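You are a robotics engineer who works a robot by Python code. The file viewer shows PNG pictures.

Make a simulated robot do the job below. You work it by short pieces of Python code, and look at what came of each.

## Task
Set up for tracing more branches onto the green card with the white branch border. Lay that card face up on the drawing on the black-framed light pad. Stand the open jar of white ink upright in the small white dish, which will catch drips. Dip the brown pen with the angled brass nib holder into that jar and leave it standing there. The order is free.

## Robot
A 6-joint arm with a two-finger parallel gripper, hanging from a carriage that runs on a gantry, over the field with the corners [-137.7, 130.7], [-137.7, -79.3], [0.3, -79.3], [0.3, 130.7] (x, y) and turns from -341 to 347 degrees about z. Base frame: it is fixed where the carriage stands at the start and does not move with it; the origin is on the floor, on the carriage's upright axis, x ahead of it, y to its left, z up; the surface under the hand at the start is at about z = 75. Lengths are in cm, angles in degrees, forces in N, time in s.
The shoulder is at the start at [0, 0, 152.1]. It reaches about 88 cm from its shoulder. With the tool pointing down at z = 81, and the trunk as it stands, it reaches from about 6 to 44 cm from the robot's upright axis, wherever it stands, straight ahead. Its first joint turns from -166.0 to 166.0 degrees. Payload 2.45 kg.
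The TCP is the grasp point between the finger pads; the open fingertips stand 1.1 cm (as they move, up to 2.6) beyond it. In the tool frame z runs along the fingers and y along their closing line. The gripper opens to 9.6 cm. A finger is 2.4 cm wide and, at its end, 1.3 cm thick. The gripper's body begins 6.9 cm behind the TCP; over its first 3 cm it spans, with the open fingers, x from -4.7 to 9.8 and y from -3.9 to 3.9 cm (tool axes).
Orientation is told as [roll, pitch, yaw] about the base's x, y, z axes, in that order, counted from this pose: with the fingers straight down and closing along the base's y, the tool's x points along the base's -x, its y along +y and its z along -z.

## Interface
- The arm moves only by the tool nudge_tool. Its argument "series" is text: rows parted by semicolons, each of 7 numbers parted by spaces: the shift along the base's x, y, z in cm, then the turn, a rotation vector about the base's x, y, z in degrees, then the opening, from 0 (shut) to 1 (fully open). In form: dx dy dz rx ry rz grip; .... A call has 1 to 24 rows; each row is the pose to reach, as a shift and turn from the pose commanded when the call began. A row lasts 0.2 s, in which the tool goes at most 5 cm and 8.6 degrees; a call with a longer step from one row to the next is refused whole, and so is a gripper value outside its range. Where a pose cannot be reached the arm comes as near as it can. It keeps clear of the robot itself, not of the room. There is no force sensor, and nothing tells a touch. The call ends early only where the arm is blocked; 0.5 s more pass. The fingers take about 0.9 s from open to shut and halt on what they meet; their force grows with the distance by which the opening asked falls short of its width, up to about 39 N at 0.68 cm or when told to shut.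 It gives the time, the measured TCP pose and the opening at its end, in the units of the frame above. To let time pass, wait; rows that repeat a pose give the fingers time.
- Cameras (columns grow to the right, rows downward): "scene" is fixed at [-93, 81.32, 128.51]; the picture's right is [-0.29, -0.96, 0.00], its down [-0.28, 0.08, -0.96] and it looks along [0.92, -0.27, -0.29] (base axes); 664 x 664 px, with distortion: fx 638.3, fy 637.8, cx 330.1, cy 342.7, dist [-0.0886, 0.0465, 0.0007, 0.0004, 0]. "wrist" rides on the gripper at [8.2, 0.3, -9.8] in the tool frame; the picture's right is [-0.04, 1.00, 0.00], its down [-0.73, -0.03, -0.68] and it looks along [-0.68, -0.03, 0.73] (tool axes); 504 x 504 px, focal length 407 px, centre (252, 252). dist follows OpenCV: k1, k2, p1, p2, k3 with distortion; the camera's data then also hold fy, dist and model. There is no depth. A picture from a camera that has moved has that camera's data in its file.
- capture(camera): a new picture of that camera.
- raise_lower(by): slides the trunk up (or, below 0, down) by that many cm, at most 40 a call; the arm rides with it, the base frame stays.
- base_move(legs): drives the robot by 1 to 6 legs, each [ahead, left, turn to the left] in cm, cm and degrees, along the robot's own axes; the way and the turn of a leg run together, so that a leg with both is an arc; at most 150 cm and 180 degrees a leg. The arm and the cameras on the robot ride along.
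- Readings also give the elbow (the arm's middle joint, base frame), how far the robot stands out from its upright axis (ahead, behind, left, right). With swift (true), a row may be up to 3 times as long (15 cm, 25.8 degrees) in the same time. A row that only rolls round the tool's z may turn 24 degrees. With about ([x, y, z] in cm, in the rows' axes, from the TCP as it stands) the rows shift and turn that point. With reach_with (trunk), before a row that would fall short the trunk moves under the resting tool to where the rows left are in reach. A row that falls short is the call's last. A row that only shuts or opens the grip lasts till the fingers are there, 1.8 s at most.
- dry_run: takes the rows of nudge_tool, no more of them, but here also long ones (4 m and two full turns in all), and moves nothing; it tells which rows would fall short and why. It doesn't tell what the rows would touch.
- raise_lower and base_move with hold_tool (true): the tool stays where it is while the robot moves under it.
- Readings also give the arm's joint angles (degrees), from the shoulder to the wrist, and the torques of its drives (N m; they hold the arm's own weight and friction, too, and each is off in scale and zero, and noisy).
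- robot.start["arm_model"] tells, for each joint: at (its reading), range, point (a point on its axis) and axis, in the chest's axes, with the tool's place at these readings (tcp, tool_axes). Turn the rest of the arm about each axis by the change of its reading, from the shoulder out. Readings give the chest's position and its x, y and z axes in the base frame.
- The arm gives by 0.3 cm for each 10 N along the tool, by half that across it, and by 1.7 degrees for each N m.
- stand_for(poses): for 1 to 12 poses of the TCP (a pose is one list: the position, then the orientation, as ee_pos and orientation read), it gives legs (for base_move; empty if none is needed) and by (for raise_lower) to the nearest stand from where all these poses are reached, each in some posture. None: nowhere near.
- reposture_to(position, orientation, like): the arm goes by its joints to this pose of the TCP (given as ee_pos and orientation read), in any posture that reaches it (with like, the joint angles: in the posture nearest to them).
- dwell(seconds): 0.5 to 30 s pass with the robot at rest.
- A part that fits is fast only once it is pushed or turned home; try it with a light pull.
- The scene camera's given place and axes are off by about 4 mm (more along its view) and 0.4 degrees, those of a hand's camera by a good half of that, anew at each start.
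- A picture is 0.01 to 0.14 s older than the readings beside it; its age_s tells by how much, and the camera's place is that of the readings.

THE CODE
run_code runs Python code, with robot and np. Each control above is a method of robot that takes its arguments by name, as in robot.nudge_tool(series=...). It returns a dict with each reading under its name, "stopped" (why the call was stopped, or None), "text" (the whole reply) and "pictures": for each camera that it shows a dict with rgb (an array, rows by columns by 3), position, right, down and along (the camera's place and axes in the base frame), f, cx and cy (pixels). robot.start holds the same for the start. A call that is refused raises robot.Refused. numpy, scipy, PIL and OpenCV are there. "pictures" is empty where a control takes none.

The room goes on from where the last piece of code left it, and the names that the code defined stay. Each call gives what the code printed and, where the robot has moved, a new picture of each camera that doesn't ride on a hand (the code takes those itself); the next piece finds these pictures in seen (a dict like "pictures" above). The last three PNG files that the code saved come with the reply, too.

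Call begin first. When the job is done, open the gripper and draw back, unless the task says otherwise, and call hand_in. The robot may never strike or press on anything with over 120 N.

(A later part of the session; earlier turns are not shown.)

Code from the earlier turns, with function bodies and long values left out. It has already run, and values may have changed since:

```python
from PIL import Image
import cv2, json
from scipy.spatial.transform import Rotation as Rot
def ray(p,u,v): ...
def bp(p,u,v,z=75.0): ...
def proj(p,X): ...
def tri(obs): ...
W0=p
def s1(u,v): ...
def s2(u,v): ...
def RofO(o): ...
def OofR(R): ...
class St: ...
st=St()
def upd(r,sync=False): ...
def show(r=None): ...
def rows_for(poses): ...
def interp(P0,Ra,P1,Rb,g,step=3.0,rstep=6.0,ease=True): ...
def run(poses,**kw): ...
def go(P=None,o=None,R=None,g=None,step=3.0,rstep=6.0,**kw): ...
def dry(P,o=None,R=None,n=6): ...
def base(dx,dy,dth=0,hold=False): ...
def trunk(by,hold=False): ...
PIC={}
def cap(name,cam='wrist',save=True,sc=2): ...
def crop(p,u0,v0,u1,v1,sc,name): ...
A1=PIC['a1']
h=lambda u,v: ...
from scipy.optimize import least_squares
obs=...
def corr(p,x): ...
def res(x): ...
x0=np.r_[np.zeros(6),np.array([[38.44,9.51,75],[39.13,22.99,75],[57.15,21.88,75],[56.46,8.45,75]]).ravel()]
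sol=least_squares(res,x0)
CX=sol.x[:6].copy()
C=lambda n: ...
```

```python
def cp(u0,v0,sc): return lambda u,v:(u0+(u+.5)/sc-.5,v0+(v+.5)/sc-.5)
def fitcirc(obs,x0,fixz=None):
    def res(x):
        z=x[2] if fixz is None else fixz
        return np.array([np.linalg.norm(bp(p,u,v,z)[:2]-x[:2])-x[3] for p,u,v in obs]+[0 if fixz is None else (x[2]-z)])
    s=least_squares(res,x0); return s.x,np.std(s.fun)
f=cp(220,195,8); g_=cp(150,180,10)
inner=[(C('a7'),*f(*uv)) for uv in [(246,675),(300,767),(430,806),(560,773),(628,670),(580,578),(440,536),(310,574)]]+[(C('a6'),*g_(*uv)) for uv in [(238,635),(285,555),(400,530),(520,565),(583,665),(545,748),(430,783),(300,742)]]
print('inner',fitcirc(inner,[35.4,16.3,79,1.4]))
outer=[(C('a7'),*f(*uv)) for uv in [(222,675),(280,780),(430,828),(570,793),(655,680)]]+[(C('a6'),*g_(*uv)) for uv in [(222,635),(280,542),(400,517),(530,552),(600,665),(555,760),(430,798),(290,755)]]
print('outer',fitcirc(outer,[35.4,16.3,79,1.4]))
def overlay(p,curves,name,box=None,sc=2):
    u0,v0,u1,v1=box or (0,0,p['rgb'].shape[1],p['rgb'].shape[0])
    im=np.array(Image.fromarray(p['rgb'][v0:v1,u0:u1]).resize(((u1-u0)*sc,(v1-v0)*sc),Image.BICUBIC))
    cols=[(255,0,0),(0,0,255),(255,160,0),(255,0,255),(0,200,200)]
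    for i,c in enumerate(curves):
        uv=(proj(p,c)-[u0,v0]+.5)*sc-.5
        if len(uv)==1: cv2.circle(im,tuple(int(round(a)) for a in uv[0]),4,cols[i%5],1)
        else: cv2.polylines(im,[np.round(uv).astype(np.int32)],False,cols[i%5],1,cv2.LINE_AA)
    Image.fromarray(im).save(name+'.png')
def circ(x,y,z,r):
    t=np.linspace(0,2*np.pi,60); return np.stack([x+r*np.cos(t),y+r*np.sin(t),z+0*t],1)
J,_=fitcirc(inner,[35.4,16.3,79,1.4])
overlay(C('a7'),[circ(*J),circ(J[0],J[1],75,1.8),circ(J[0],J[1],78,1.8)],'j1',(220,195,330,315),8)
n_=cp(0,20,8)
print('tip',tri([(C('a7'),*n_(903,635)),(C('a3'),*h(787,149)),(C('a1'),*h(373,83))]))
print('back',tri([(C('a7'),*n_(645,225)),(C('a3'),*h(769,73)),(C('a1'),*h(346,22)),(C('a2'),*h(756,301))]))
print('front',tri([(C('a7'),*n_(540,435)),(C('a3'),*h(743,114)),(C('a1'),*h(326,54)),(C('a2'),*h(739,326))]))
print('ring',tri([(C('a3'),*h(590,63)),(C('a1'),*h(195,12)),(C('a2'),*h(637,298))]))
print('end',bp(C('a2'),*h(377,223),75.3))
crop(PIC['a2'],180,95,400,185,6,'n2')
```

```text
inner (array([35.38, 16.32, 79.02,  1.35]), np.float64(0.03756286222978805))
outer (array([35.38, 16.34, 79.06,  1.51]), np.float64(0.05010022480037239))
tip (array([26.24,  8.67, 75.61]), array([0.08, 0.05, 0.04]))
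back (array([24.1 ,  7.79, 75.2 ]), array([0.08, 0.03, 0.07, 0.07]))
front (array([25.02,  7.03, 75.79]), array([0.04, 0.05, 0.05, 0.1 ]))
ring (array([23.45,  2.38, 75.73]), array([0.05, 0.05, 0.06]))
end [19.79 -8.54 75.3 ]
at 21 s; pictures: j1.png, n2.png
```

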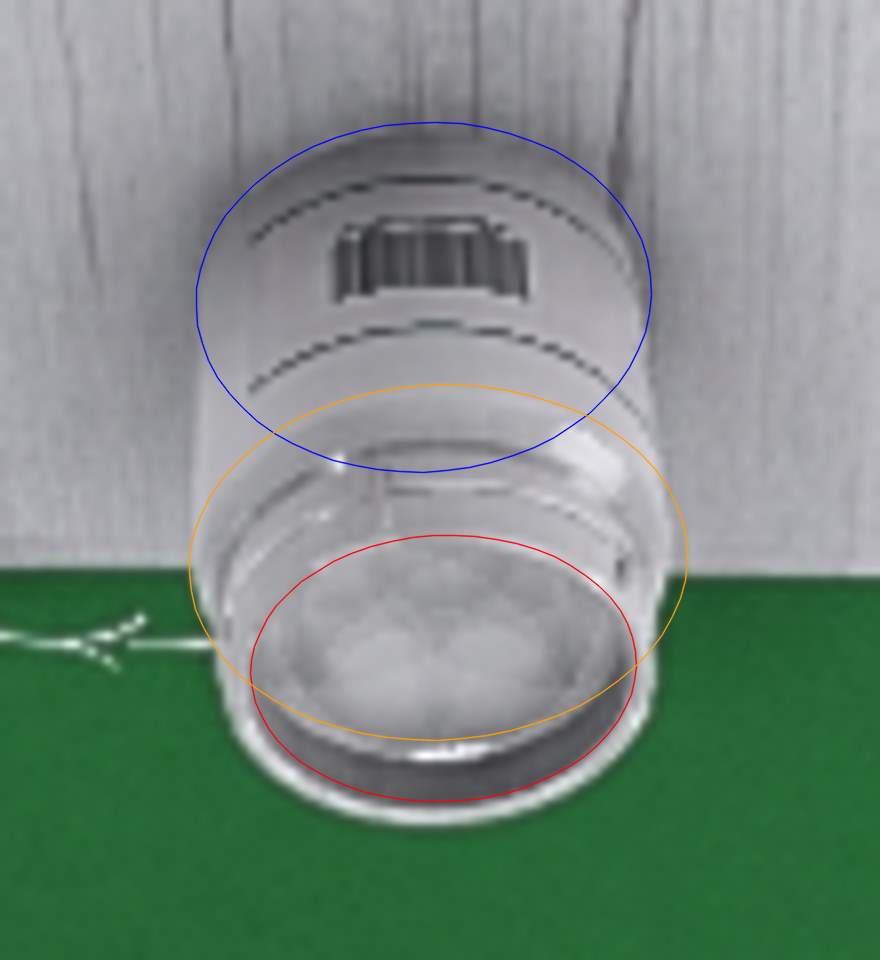

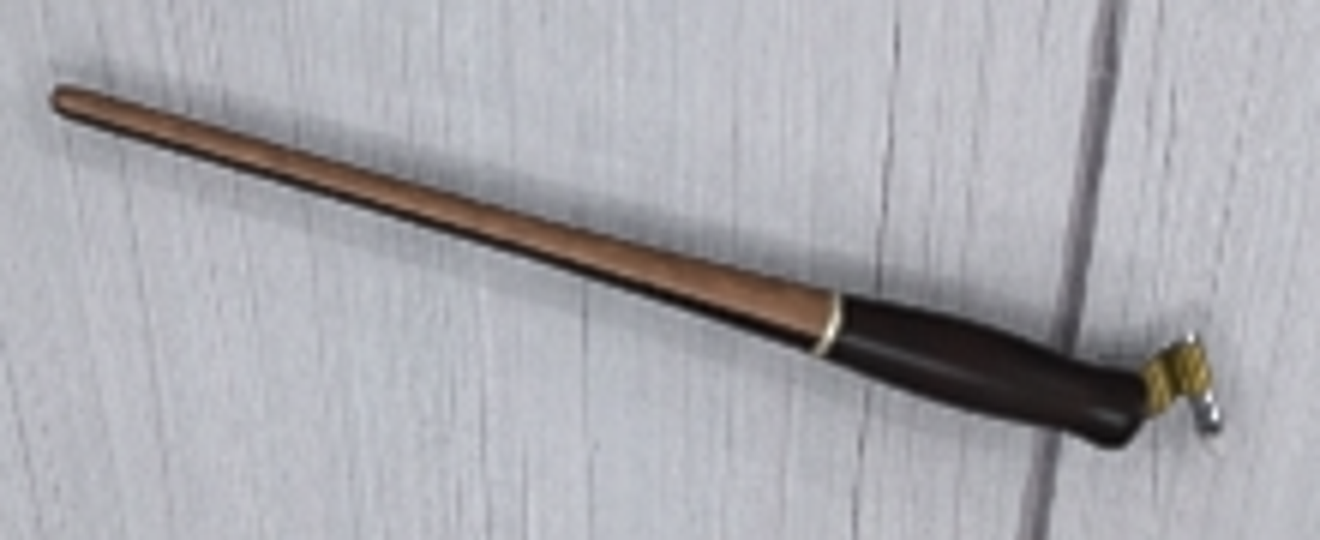

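```python
go([27,5,98]); 
base(0,50); show(); 
go([33,53,95]); cap('b1')
go([18,70,97]); show(); cap('b2')
go([10,81,95]); show(); cap('b3')
```

```text
t 25.8 pos [26.91, 55.6, 97.89] ori [-0.1, -0.1, 0.2] w 9.59 stop None 
   q [-10.4, -10.5, 0.0, 113.8, -0.1, -103.2, 10.5] tq [0.94, 5.02, 0.73, 7.43, 0.1, 0.01, 0.0] base [-0.08, 50.62, 0.4] chest [-0.14, 50.52, 152.06]
t 29.7 pos [18.03, 69.99, 97.26] ori [-0.2, -0.2, 0.2] w 9.59 stop None 
   q [-46.8, -12.2, 0.0, 113.8, -0.3, -101.7, 46.9] tq [0.72, 4.25, 0.71, 6.97, 0.09, 0.06, -0.01] base [-0.08, 50.66, 0.4] chest [-0.14, 50.56, 152.06]
t 31.5 pos [10.12, 81.15, 95.05] ori [-0.2, -0.2, 0.2] w 9.59 stop None 
   q [-71.3, -3.3, 0.0, 101.3, -0.2, -98.2, 71.3] tq [0.84, 7.18, 0.77, 7.72, 0.13, 0.08, 0.0] base [-0.08, 50.66, 0.4] chest [-0.14, 50.56, 152.06]
at 32 s; pictures: scene, b1.png, b2.png, b3.png
```

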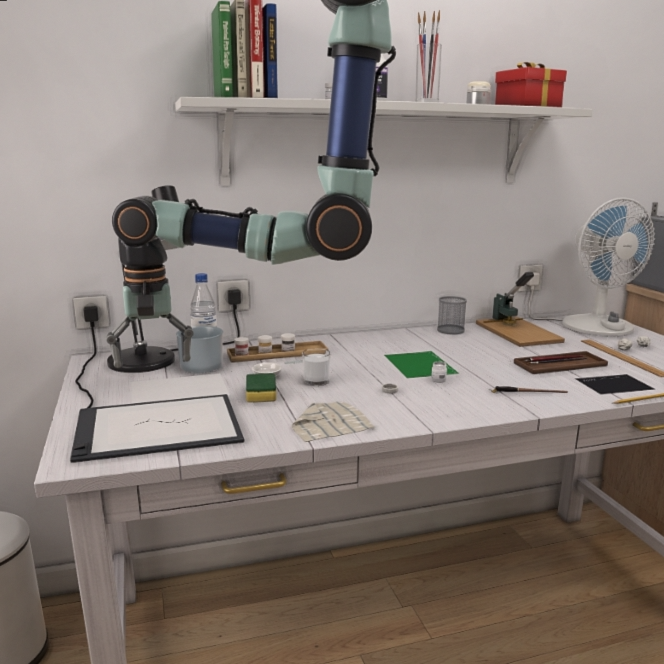

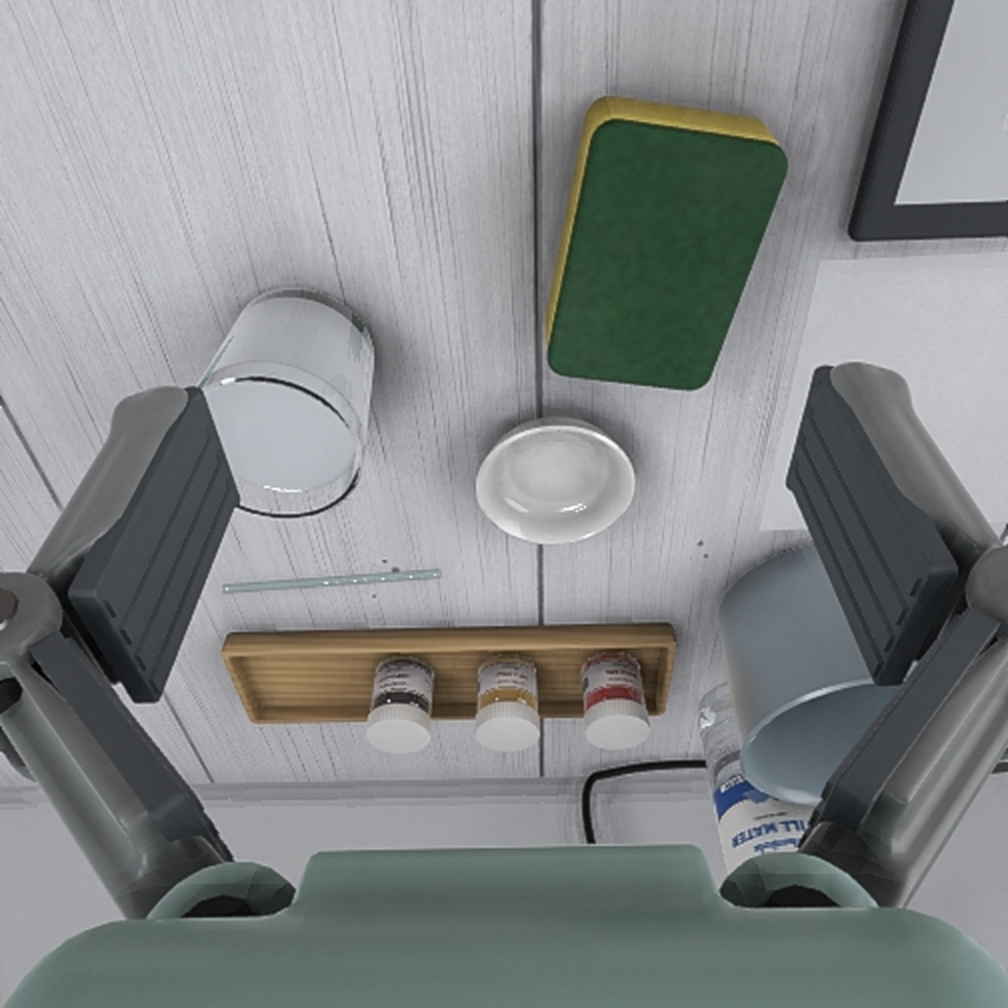

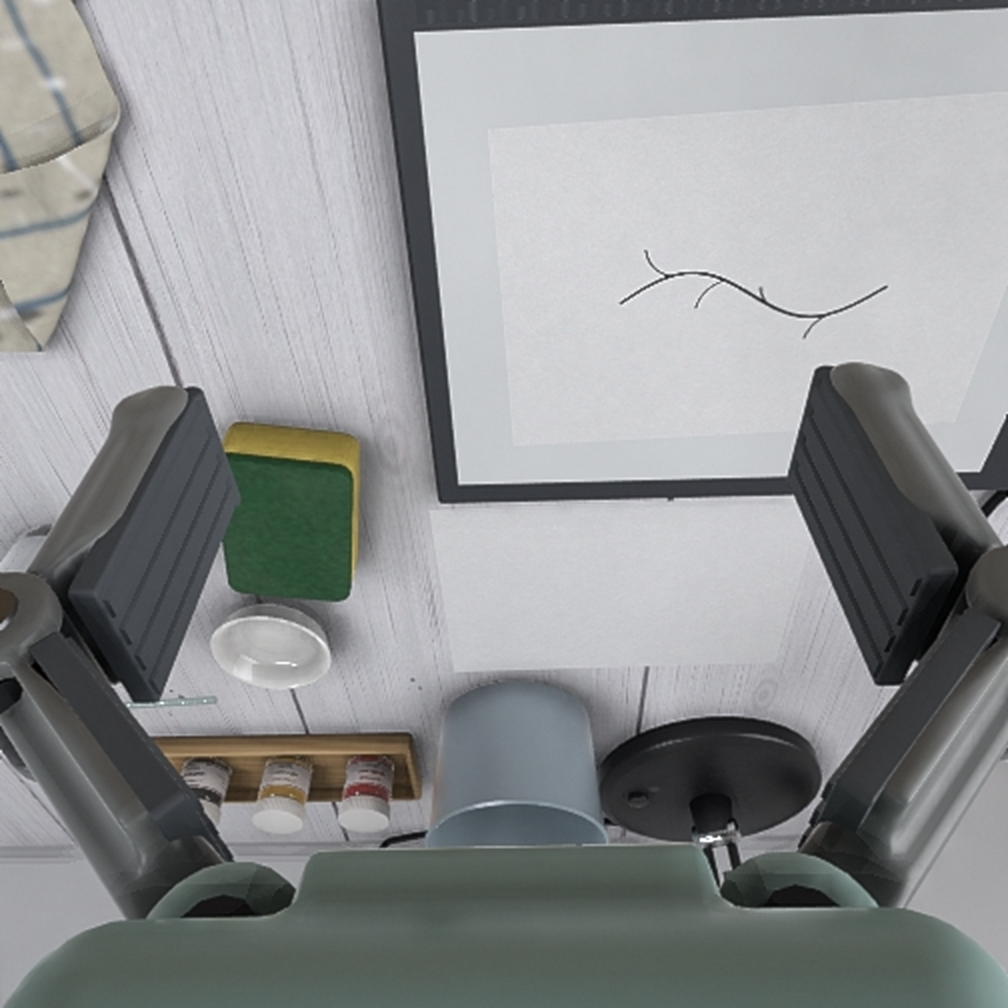

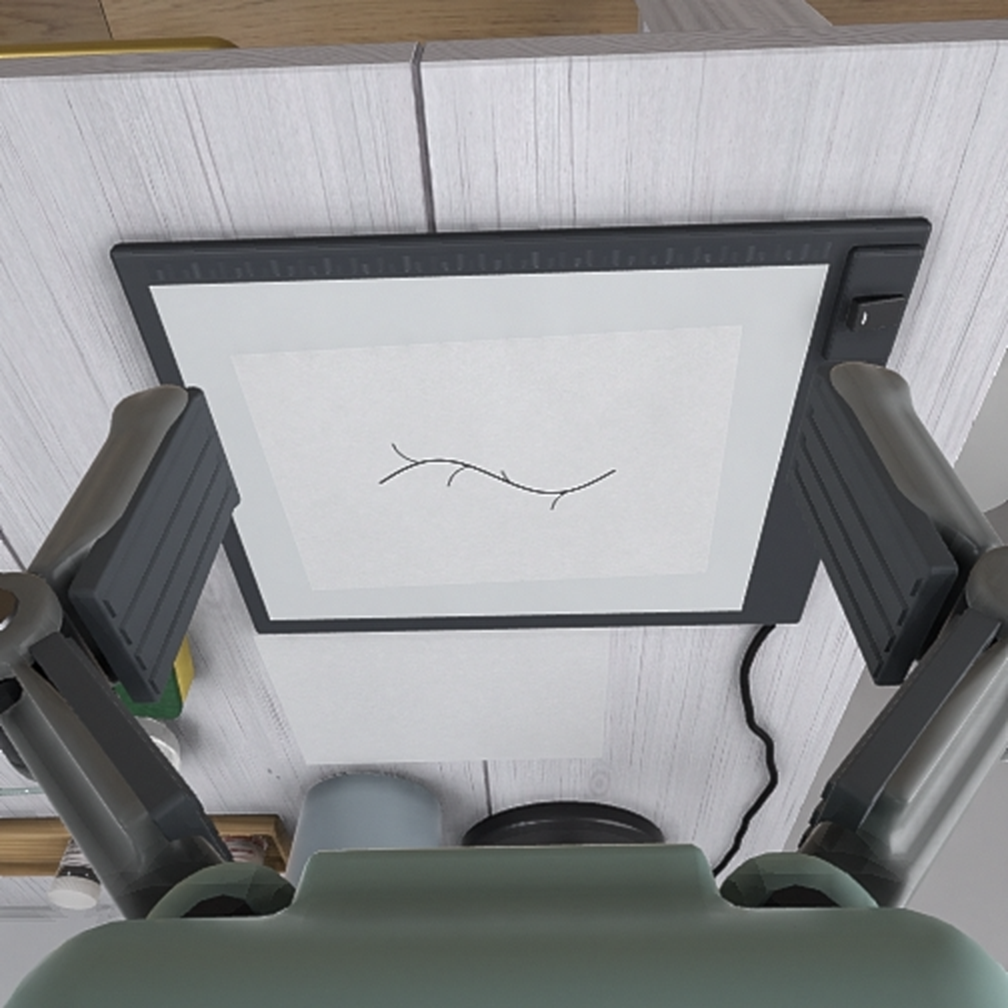

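```python
B1,B2,B3=C('b1'),C('b2'),C('b3')
for n,a,b in [('brL',(620,303),(380,483)),('brR',(887,286),(614,470)),('twig',(646,250),(393,444)),('inA',(414,32),(149,286)),('inD',(458,485),(272,620)),('shA',(489,128),(231,354)),('shD',(513,446),(313,591)),('shC',(957,421),(708,572))]:
    print(n,tri([(B2,*h(*a)),(B3,*h(*b))]))
for n,uv in dict(shA=(231,354),shB=(742,324),shC=(708,572),shD=(313,591),pA=(112,250),pB=(931,224),pC=(800,623),pD=(258,633),sw=(875,313)).items(): print(n,bp(B3,*h(*uv),75.8))
for uv in [(0,78),(415,63),(1000,38)]: print('edge',bp(B3,*h(*uv),75))
d=[(B1,*h(*uv)) for uv in [(476,485),(500,443),(555,426),(610,443),(635,484),(612,526),(555,544),(500,527)]]+[(B2,*h(*uv)) for uv in [(211,645),(230,620),(270,612),(312,626),(332,657),(315,680),(278,688),(232,675)]]
print('dish',fitcirc(d,[51,55,77,3.5]))
print('sponge',[bp(B1,*h(*uv),78) for uv in [(598,120),(790,148),(705,392),(548,370)]])
print('glass rim',fitcirc([(B1,*h(*uv)) for uv in [(235,379),(300,393),(355,450),(340,500),(285,516),(245,510)]]+[(corr(W0,CX),*h(*uv)) for uv in [(585,597),(639,630),(585,667),(529,632)]],[45,44,82,3.3]))
crop(PIC['b1'],225,195,330,285,9,'d1')
```

```text
brL (array([27.14, 74.5 , 75.66]), array([0.11, 0.11]))
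brR (array([26.64, 85.56, 75.7 ]), array([0.09, 0.09]))
twig (array([24.79, 75.41, 75.66]), array([0.12, 0.12]))
inA (array([16.69, 66.87, 75.66]), array([0.12, 0.12]))
inD (array([37.63, 66.84, 75.23]), array([0.13, 0.13]))
shA (array([19.88, 69.26, 75.63]), array([0.11, 0.11]))
shD (array([34.91, 69.76, 75.5 ]), array([0.13, 0.13]))
shC (array([33.83, 90.9 , 75.67]), array([0.09, 0.09]))
shA [19.87 69.39 75.8 ]
shB [19.1  90.29 75.8 ]
shC [33.81 90.92 75.8 ]
shD [34.73 69.92 75.8 ]
pA [15.21 66.09 75.8 ]
pB [15.15 96.51 75.8 ]
pC [38.17 96.61 75.8 ]
pD [38.23 66.1  75.8 ]
sw [18.77 95.47 75.8 ]
edge [ 9.42 64.1  75.  ]
edge [ 9.41 78.1  75.  ]
edge [ 9.29 97.16 75.  ]
dish (array([49.51, 54.73, 76.66,  3.66]), np.float64(0.12729979612072187))
sponge [array([33.16, 55.9 , 78.  ]), array([34.19, 62.03, 78.  ]), array([43.49, 60.6 , 78.  ]), array([42.28, 54.39, 78.  ])]
glass rim (array([43.2 , 44.14, 81.55,  3.18]), np.float64(0.09830639145288382))
at 32 s; pictures: d1.png
```

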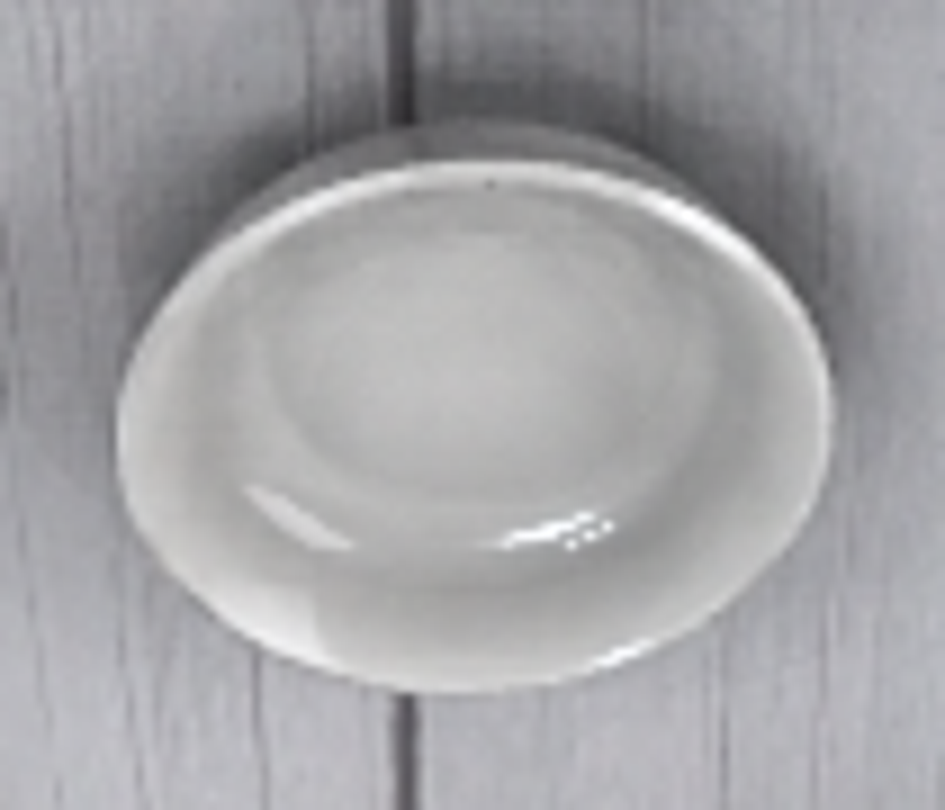

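```python
go([30,55,97]); trunk(-7,hold=True); show()
print(dry([49.5,54.7,79.5]))
go([44,54.5,89]); cap('c1')
go([46,46,93],[0,0,65],rstep=7); show(); cap('c2')
go([44,54.5,93],[0,0,0],rstep=7)
```

```text
t 36.2 pos [29.99, 55.09, 97.02] ori [-0.1, -0.1, 0.2] w 9.59 stop None 
   q [-8.3, -3.7, 0.0, 118.7, -0.1, -114.8, 8.4] tq [0.29, 7.32, 0.75, 6.86, 0.0, 0.06, 0.04] base [-0.08, 50.66, 0.4] chest [-0.18, 50.53, 145.21]
every row is in reach
t 40.9 pos [45.95, 46.14, 92.89] ori [0.2, 0.0, 65.0] w 9.59 stop None 
   q [6.0, 20.4, 0.0, 79.6, 0.1, -100.1, -70.6] tq [-0.14, 15.18, 0.81, 7.45, -0.08, 0.03, 0.06] base [-0.08, 50.66, 0.4] chest [-0.18, 50.53, 145.22]
at 44 s; pictures: scene, c1.png, c2.png
```

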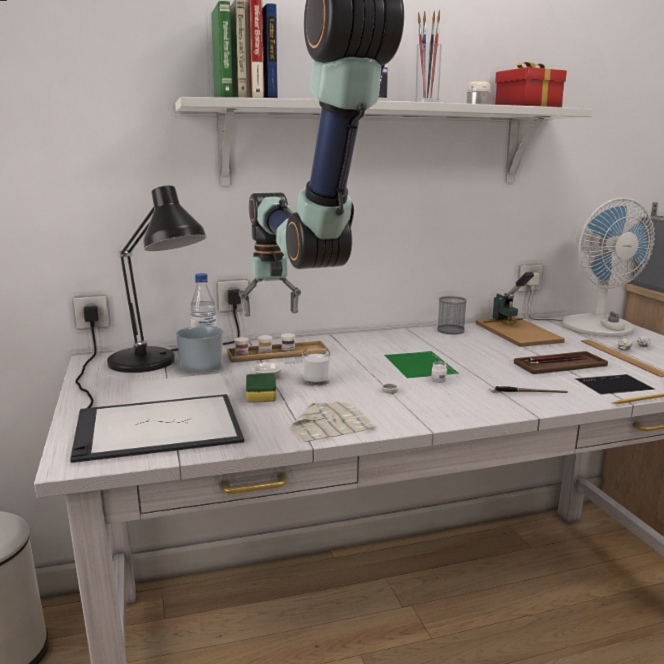

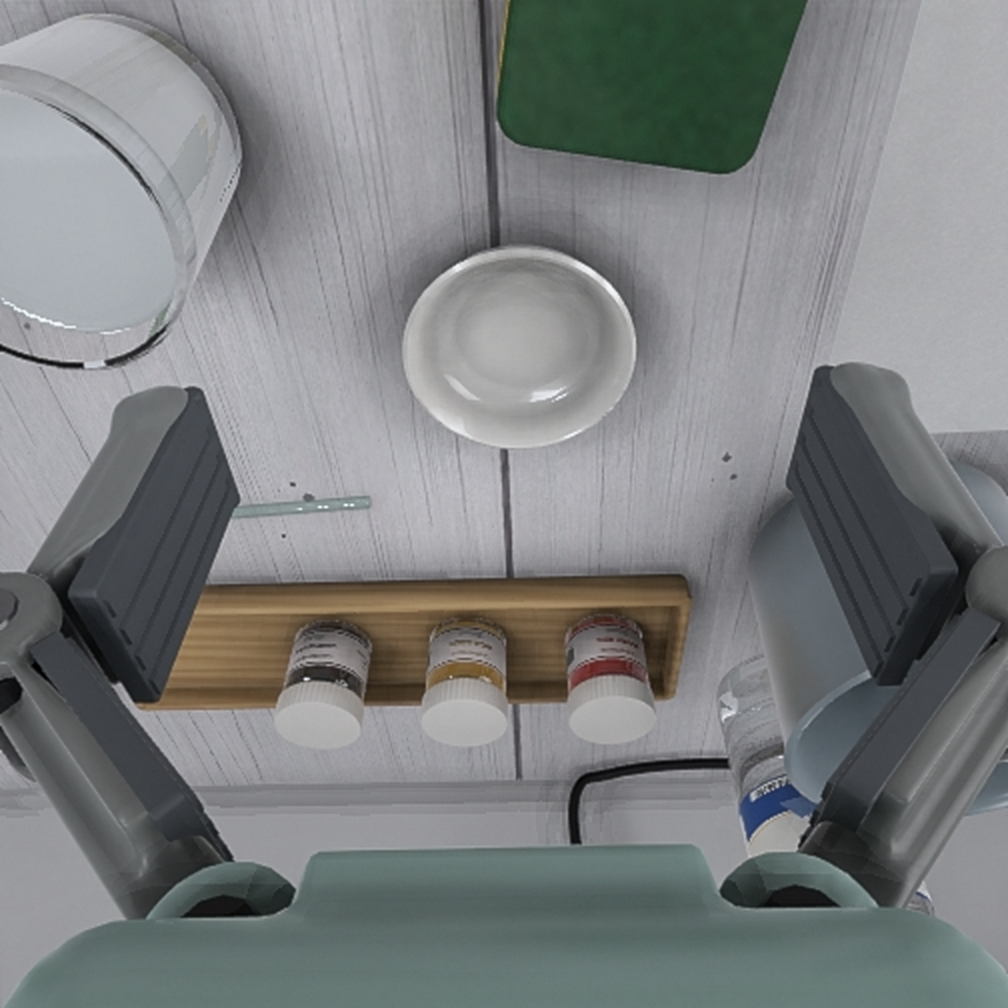

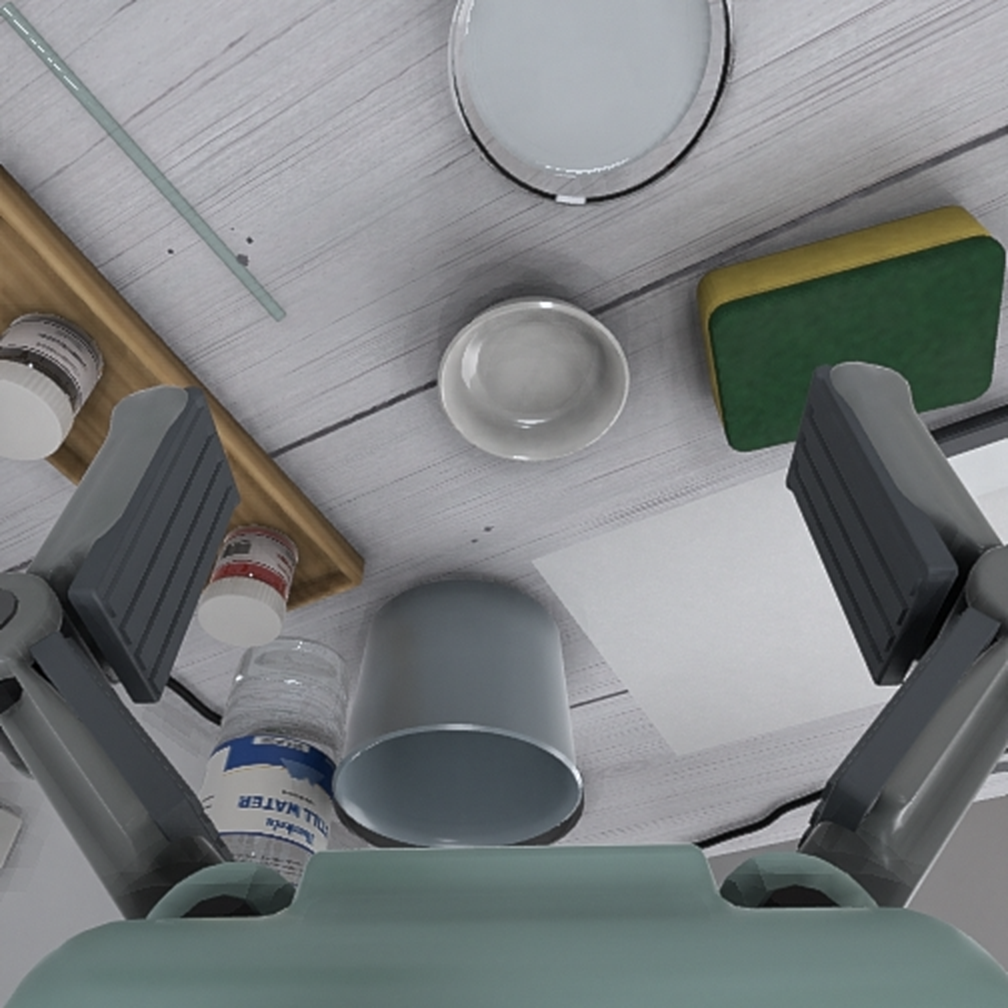

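```python
C1,C2=C('c1'),C('c2')
f=cp(225,195,9)
d=[(C1,*h(*uv)) for uv in [(403,350),(437,277),(520,246),(603,278),(636,346),(603,417),(520,448),(437,419)]]+[(C2,*h(*uv)) for uv in [(439,383),(468,322),(538,298),(603,323),(630,380),(600,438),(530,461),(465,438)]]+[(B1,*f(*uv)) for uv in [(117,430),(220,242),(490,160),(730,228),(833,410),(730,600),(470,693),(220,617)]]
D,e=fitcirc(d,[49.5,54.7,77,3.5]); print(D,e)
for a,b,c in [((283,536),(170,251),(374,596)),((726,458),(488,529),(699,544)),((733,477),(474,541),(704,555))]:
    print(tri([(C1,*h(*a)),(C2,*h(*b)),(B1,*h(*c))]))
overlay(C1,[circ(*D),circ(D[0],D[1],75.4,2.2)],'d1',(190,110,330,235),7)
go(g=3.5/9.6); cap('g35'); show()
go(g=0); cap('g0'); show()
```

```text
[49.17 54.73 77.14  3.59] 0.046938707601970296
(array([58.8 , 44.89, 75.03]), array([0.09, 0.06, 0.11]))
(array([55.21, 62.41, 74.97]), array([0.02, 0.04, 0.05]))
(array([56.2 , 62.84, 74.9 ]), array([0.05, 0.07, 0.11]))
t 44.6 pos [44.09, 54.53, 92.94] ori [0.2, 0.0, 0.0] w 3.5 stop None 
   q [-4.7, 17.0, 0.0, 84.6, 0.1, -101.7, 5.2] tq [0.32, 14.11, 0.69, 7.45, 0.03, -0.02, 0.03] base [-0.08, 50.66, 0.4] chest [-0.18, 50.53, 145.22]
t 45.4 pos [44.09, 54.53, 92.94] ori [0.2, 0.0, 0.0] w 0.0 stop None 
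   q [-4.7, 17.0, 0.0, 84.6, 0.1, -101.7, 5.2] tq [0.37, 13.86, 0.66, 7.49, 0.0, -0.02, 0.03] base [-0.08, 50.66, 0.4] chest [-0.18, 50.53, 145.22]
at 45 s; pictures: scene, d1.png, g35.png, g0.png
```

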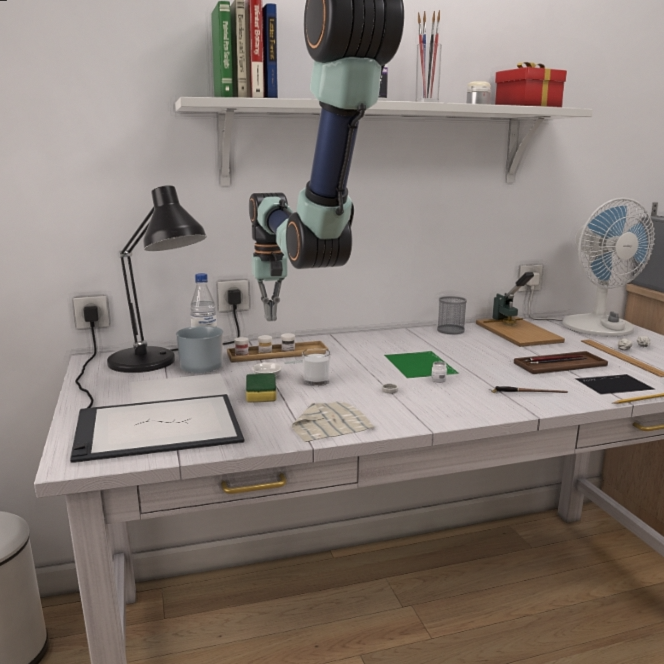

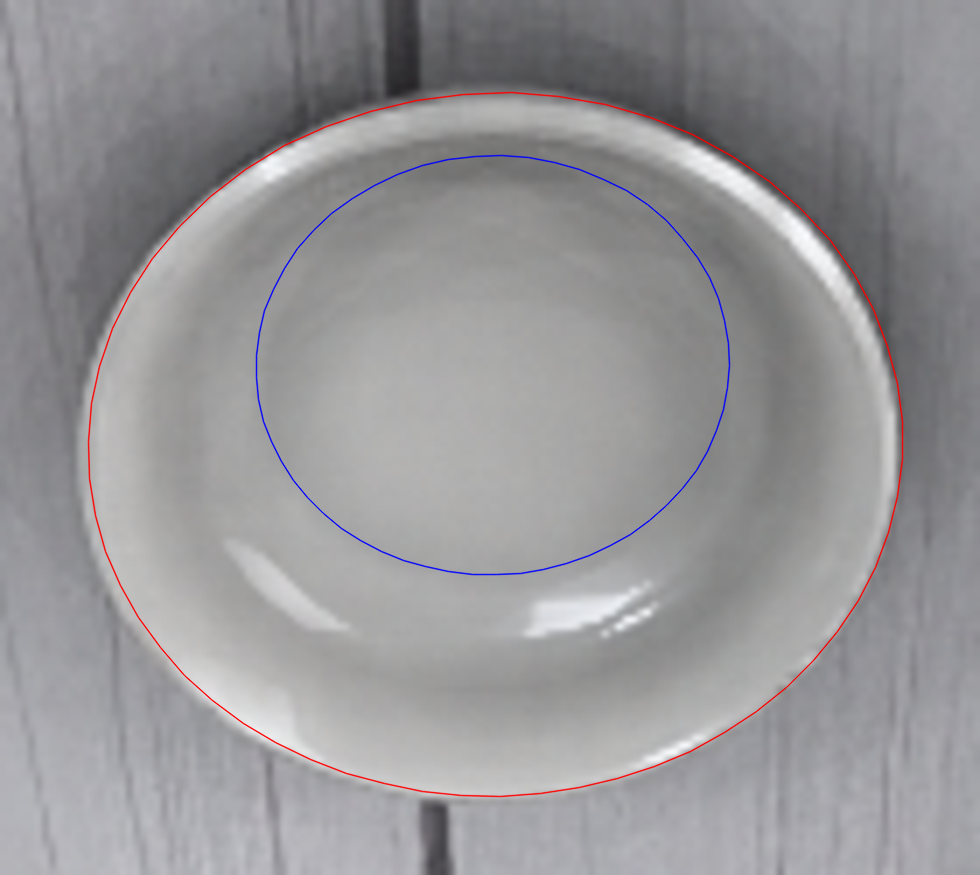

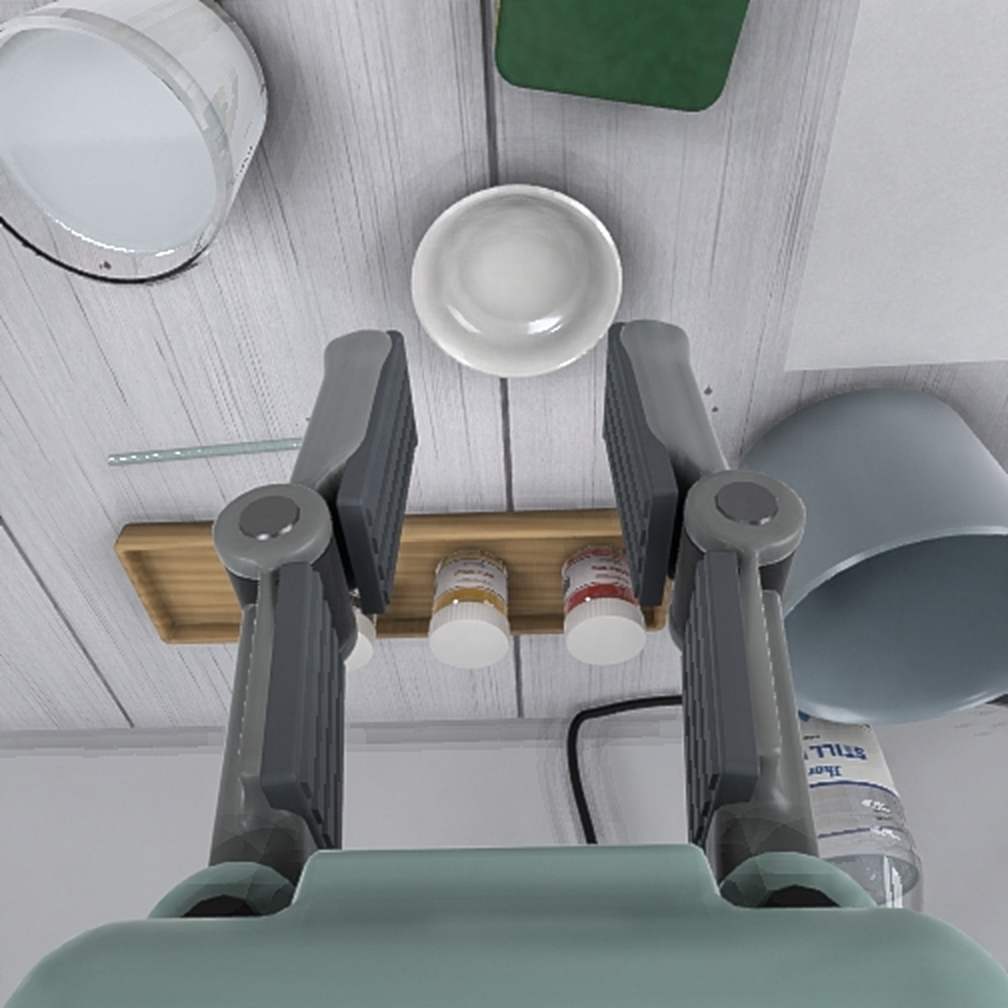

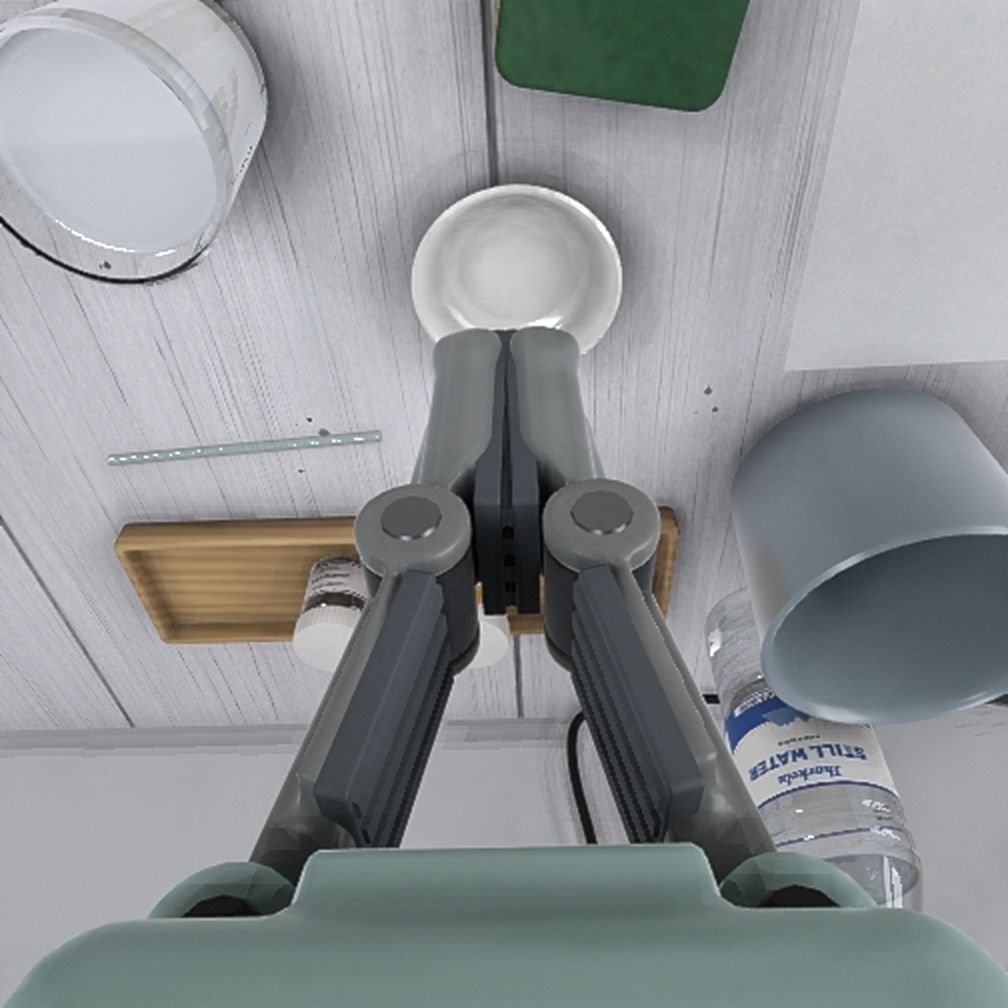

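```python
def totool(p):
    P,R=p['ee']; q=dict(p)
    q['position']=R.T@(p['position']-P)
    for k in ('right','down','along'): q[k]=R.T@p[k]
    return q
def bpax(p,u,v,ax,val):
    o,d=ray(p,u,v); return o+d*(val-o[ax])/d[ax]
T=totool(C('g35')); print(T['position'],T['right'],T['down'],T['along'])
for n,uvs in {'open':[(199,389),(818,368)],'3.5':[(399,332),(613,324)],'0':[(505,331)]}.items():
    print(n,[bpax(T,*h(*uv),0,1.15) for uv in uvs])
print('far corner',[bpax(T,*h(*uv),0,-1.15) for uv in [(240,500),(787,483),(417,438),(603,432)]])
print('pad base',[bpax(T,*h(*uv),0,1.15) for uv in [(362,508),(653,492)]],[bpax(T,*h(*uv),0,-1.15) for uv in [(385,612),(642,604)]])
print('knuckle',[bpax(T,*h(*uv),0,1.2) for uv in [(214,528),(270,517),(745,502),(806,512),(355,527),(658,520)]])
go([36,50.6,93],g=6.0/9.6)
base(0,-34.5); show()
go([35.38,16.32,86],[0,0,0]); show(); cap('e1')
```

```text
[ 8.31  0.3  -9.63] [-0.04  1.    0.  ] [-0.74 -0.03 -0.68] [-0.68 -0.03  0.74]
open [array([ 1.15, -4.84,  1.05]), array([1.15, 4.84, 1.09])]
3.5 [array([ 1.15, -1.83,  2.58]), array([1.15, 1.82, 2.61])]
0 [array([ 1.15, -0.02,  2.5 ])]
far corner [array([-1.15, -4.77,  0.97]), array([-1.15,  4.79,  1.02]), array([-1.15, -1.78,  2.6 ]), array([-1.15,  1.74,  2.62])]
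pad base [array([ 1.15, -1.87, -1.83]), array([ 1.15,  1.94, -1.67])] [array([-1.15, -1.91, -1.66]), array([-1.15,  1.97, -1.62])]
knuckle [array([ 1.2 , -3.72, -2.19]), array([ 1.2 , -3.04, -2.01]), array([ 1.2 ,  3.06, -1.96]), array([ 1.2 ,  3.77, -2.18]), array([ 1.2 , -1.9 , -2.24]), array([ 1.2 ,  1.92, -2.25])]
t 49.2 pos [36.2, 15.89, 92.94] ori [0.0, -0.1, -0.3] w 5.95 stop None 
   q [0.2, 3.7, 0.0, 102.5, 0.1, -106.1, 0.2] tq [-0.07, 9.9, 0.7, 7.31, -0.1, -0.01, 0.04] base [0.01, 16.0, 0.2] chest [-0.04, 15.94, 145.2]
t 50.6 pos [35.32, 16.45, 85.85] ori [0.0, -0.1, -0.3] w 5.95 stop None 
   q [-0.6, 1.7, 0.0, 91.6, 0.1, -93.2, 1.0] tq [0.15, 8.74, 0.76, 7.65, -0.02, 0.0, 0.05] base [0.01, 15.95, 0.2] chest [-0.15, 15.95, 145.21]
at 51 s; pictures: scene, e1.png
```

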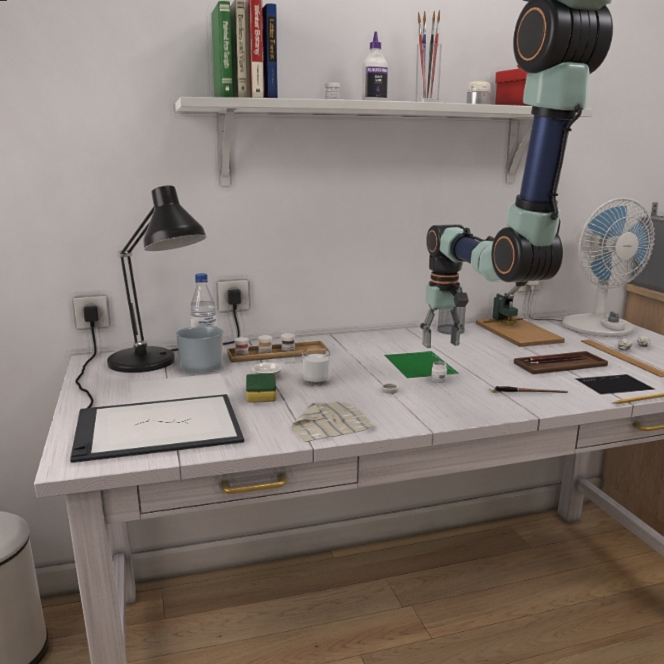

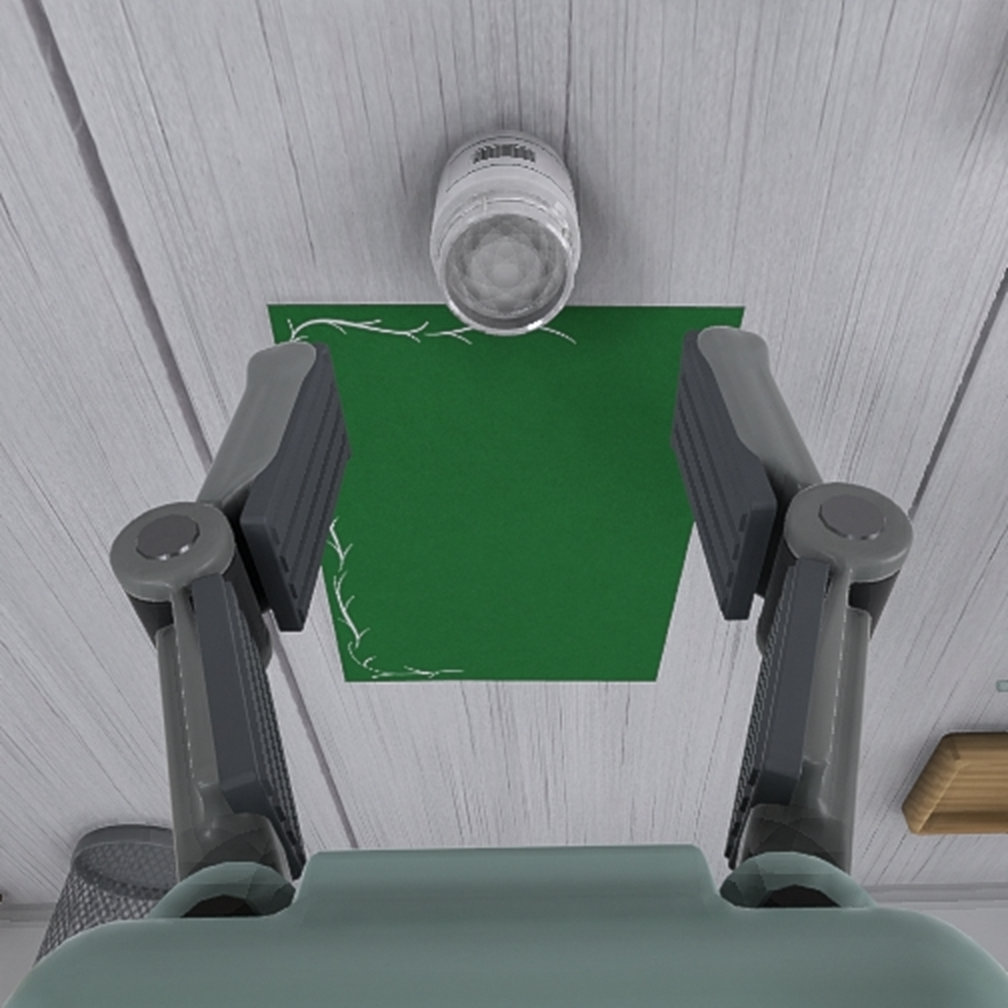

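```python
def sync(): upd(st.r,True)
def fine(P,o=None,R=None,n=2,tol=0.08,**kw):
    P=np.array(P,float); R=(st.R if o is None else RofO(o)) if R is None else R
    r=go(P,R=R,**kw)
    for i in range(n):
        if r['stopped']: break
        e=np.linalg.norm(np.array(r['ee_pos'])-P); a=np.degrees(Rot.from_matrix(RofO(r['orientation'])@R.T).magnitude())
        if (e<tol and a<0.3) or e>0.8: break
        sync(); r=go(P,R=R)
    return r
E1=C('e1')
print(fitcirc([(E1,*h(*uv)) for uv in [(446,272),(505,214),(567,270),(505,328),(463,312),(549,311),(463,230),(549,229)]],[35.4,16.3,79.05,1.35],79.04))
sync()
fine([35.38,16.32,82],[0,0,0],step=1.5)
fine([35.38,16.32,79.4],[0,0,0],step=1.0); show(); cap('e2')
```

```text
(array([35.37, 16.39, 79.04,  1.35]), np.float64(0.011940606465477682))
t 55.8 pos [35.36, 16.25, 79.35] ori [0.1, -0.2, 0.0] w 5.95 stop None 
   q [-0.5, 3.8, 0.0, 76.8, 0.1, -80.4, 0.4] tq [0.68, 9.17, 0.82, 7.11, 0.07, -0.03, 0.0] base [0.01, 15.95, 0.2] chest [-0.16, 15.94, 145.21]
at 56 s; pictures: scene, e2.png
```

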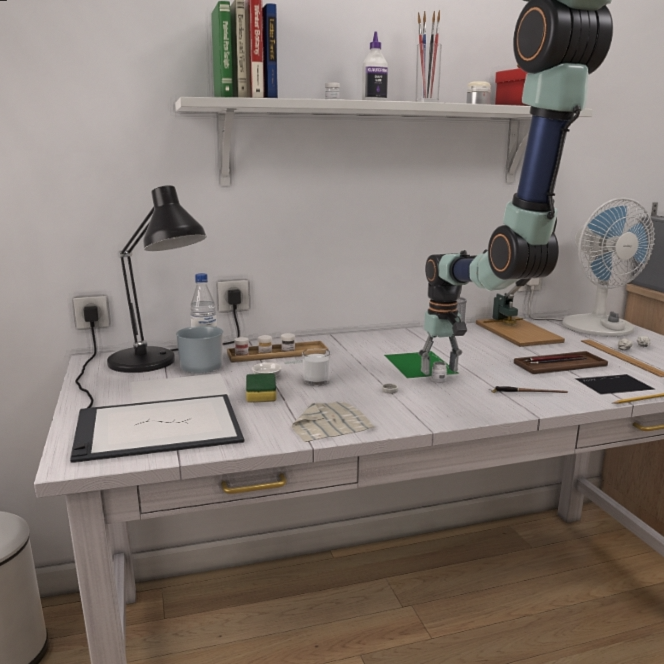

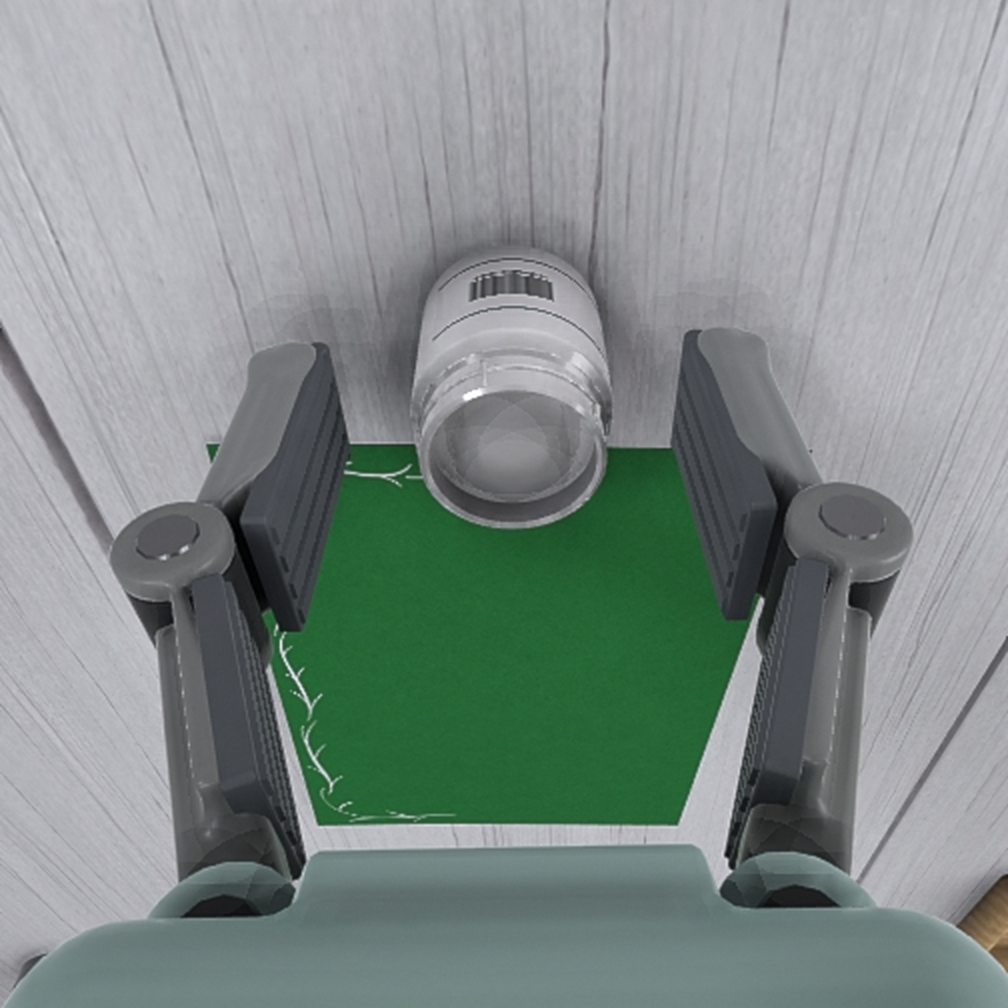

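```python
def grip(w,n=1):
    r=run([(st.P,st.R,w/9.6)]*n); return r
grip(4.2); show()
run([(st.P,st.R,w/9.6) for w in (3.85,3.5,3.15,3.0,3.0,3.0)]); show()
cap('e3')
go(st.P+[0,0,2],step=0.5); show(); cap('e4')
```

```text
t 56.6 pos [35.36, 16.27, 79.35] ori [-0.4, 0.0, 0.1] w 4.13 stop None 
   q [-0.8, 3.9, 0.0, 76.6, -0.4, -80.5, 0.7] tq [0.38, 9.71, 0.8, 6.99, -0.01, -0.02, 0.04] base [0.01, 15.95, 0.2] chest [-0.16, 15.95, 145.21]
t 58.2 pos [35.37, 16.28, 79.36] ori [-0.4, 0.0, 0.1] w 3.25 stop None 
   q [-0.8, 3.9, 0.0, 76.7, -0.4, -80.5, 0.7] tq [0.36, 9.78, 0.79, 7.06, 0.01, 0.0, 0.03] base [0.01, 15.95, 0.2] chest [-0.16, 15.95, 145.21]
t 59.9 pos [35.37, 16.41, 81.44] ori [-0.4, 0.0, 0.1] w 3.25 stop None 
   q [-0.9, 3.1, 0.0, 81.5, -0.4, -84.6, 0.8] tq [0.79, 10.05, 0.77, 7.1, 0.05, -0.12, 0.01] base [0.01, 15.95, 0.2] chest [-0.16, 15.95, 145.21]
at 60 s; pictures: scene, e3.png, e4.png
```

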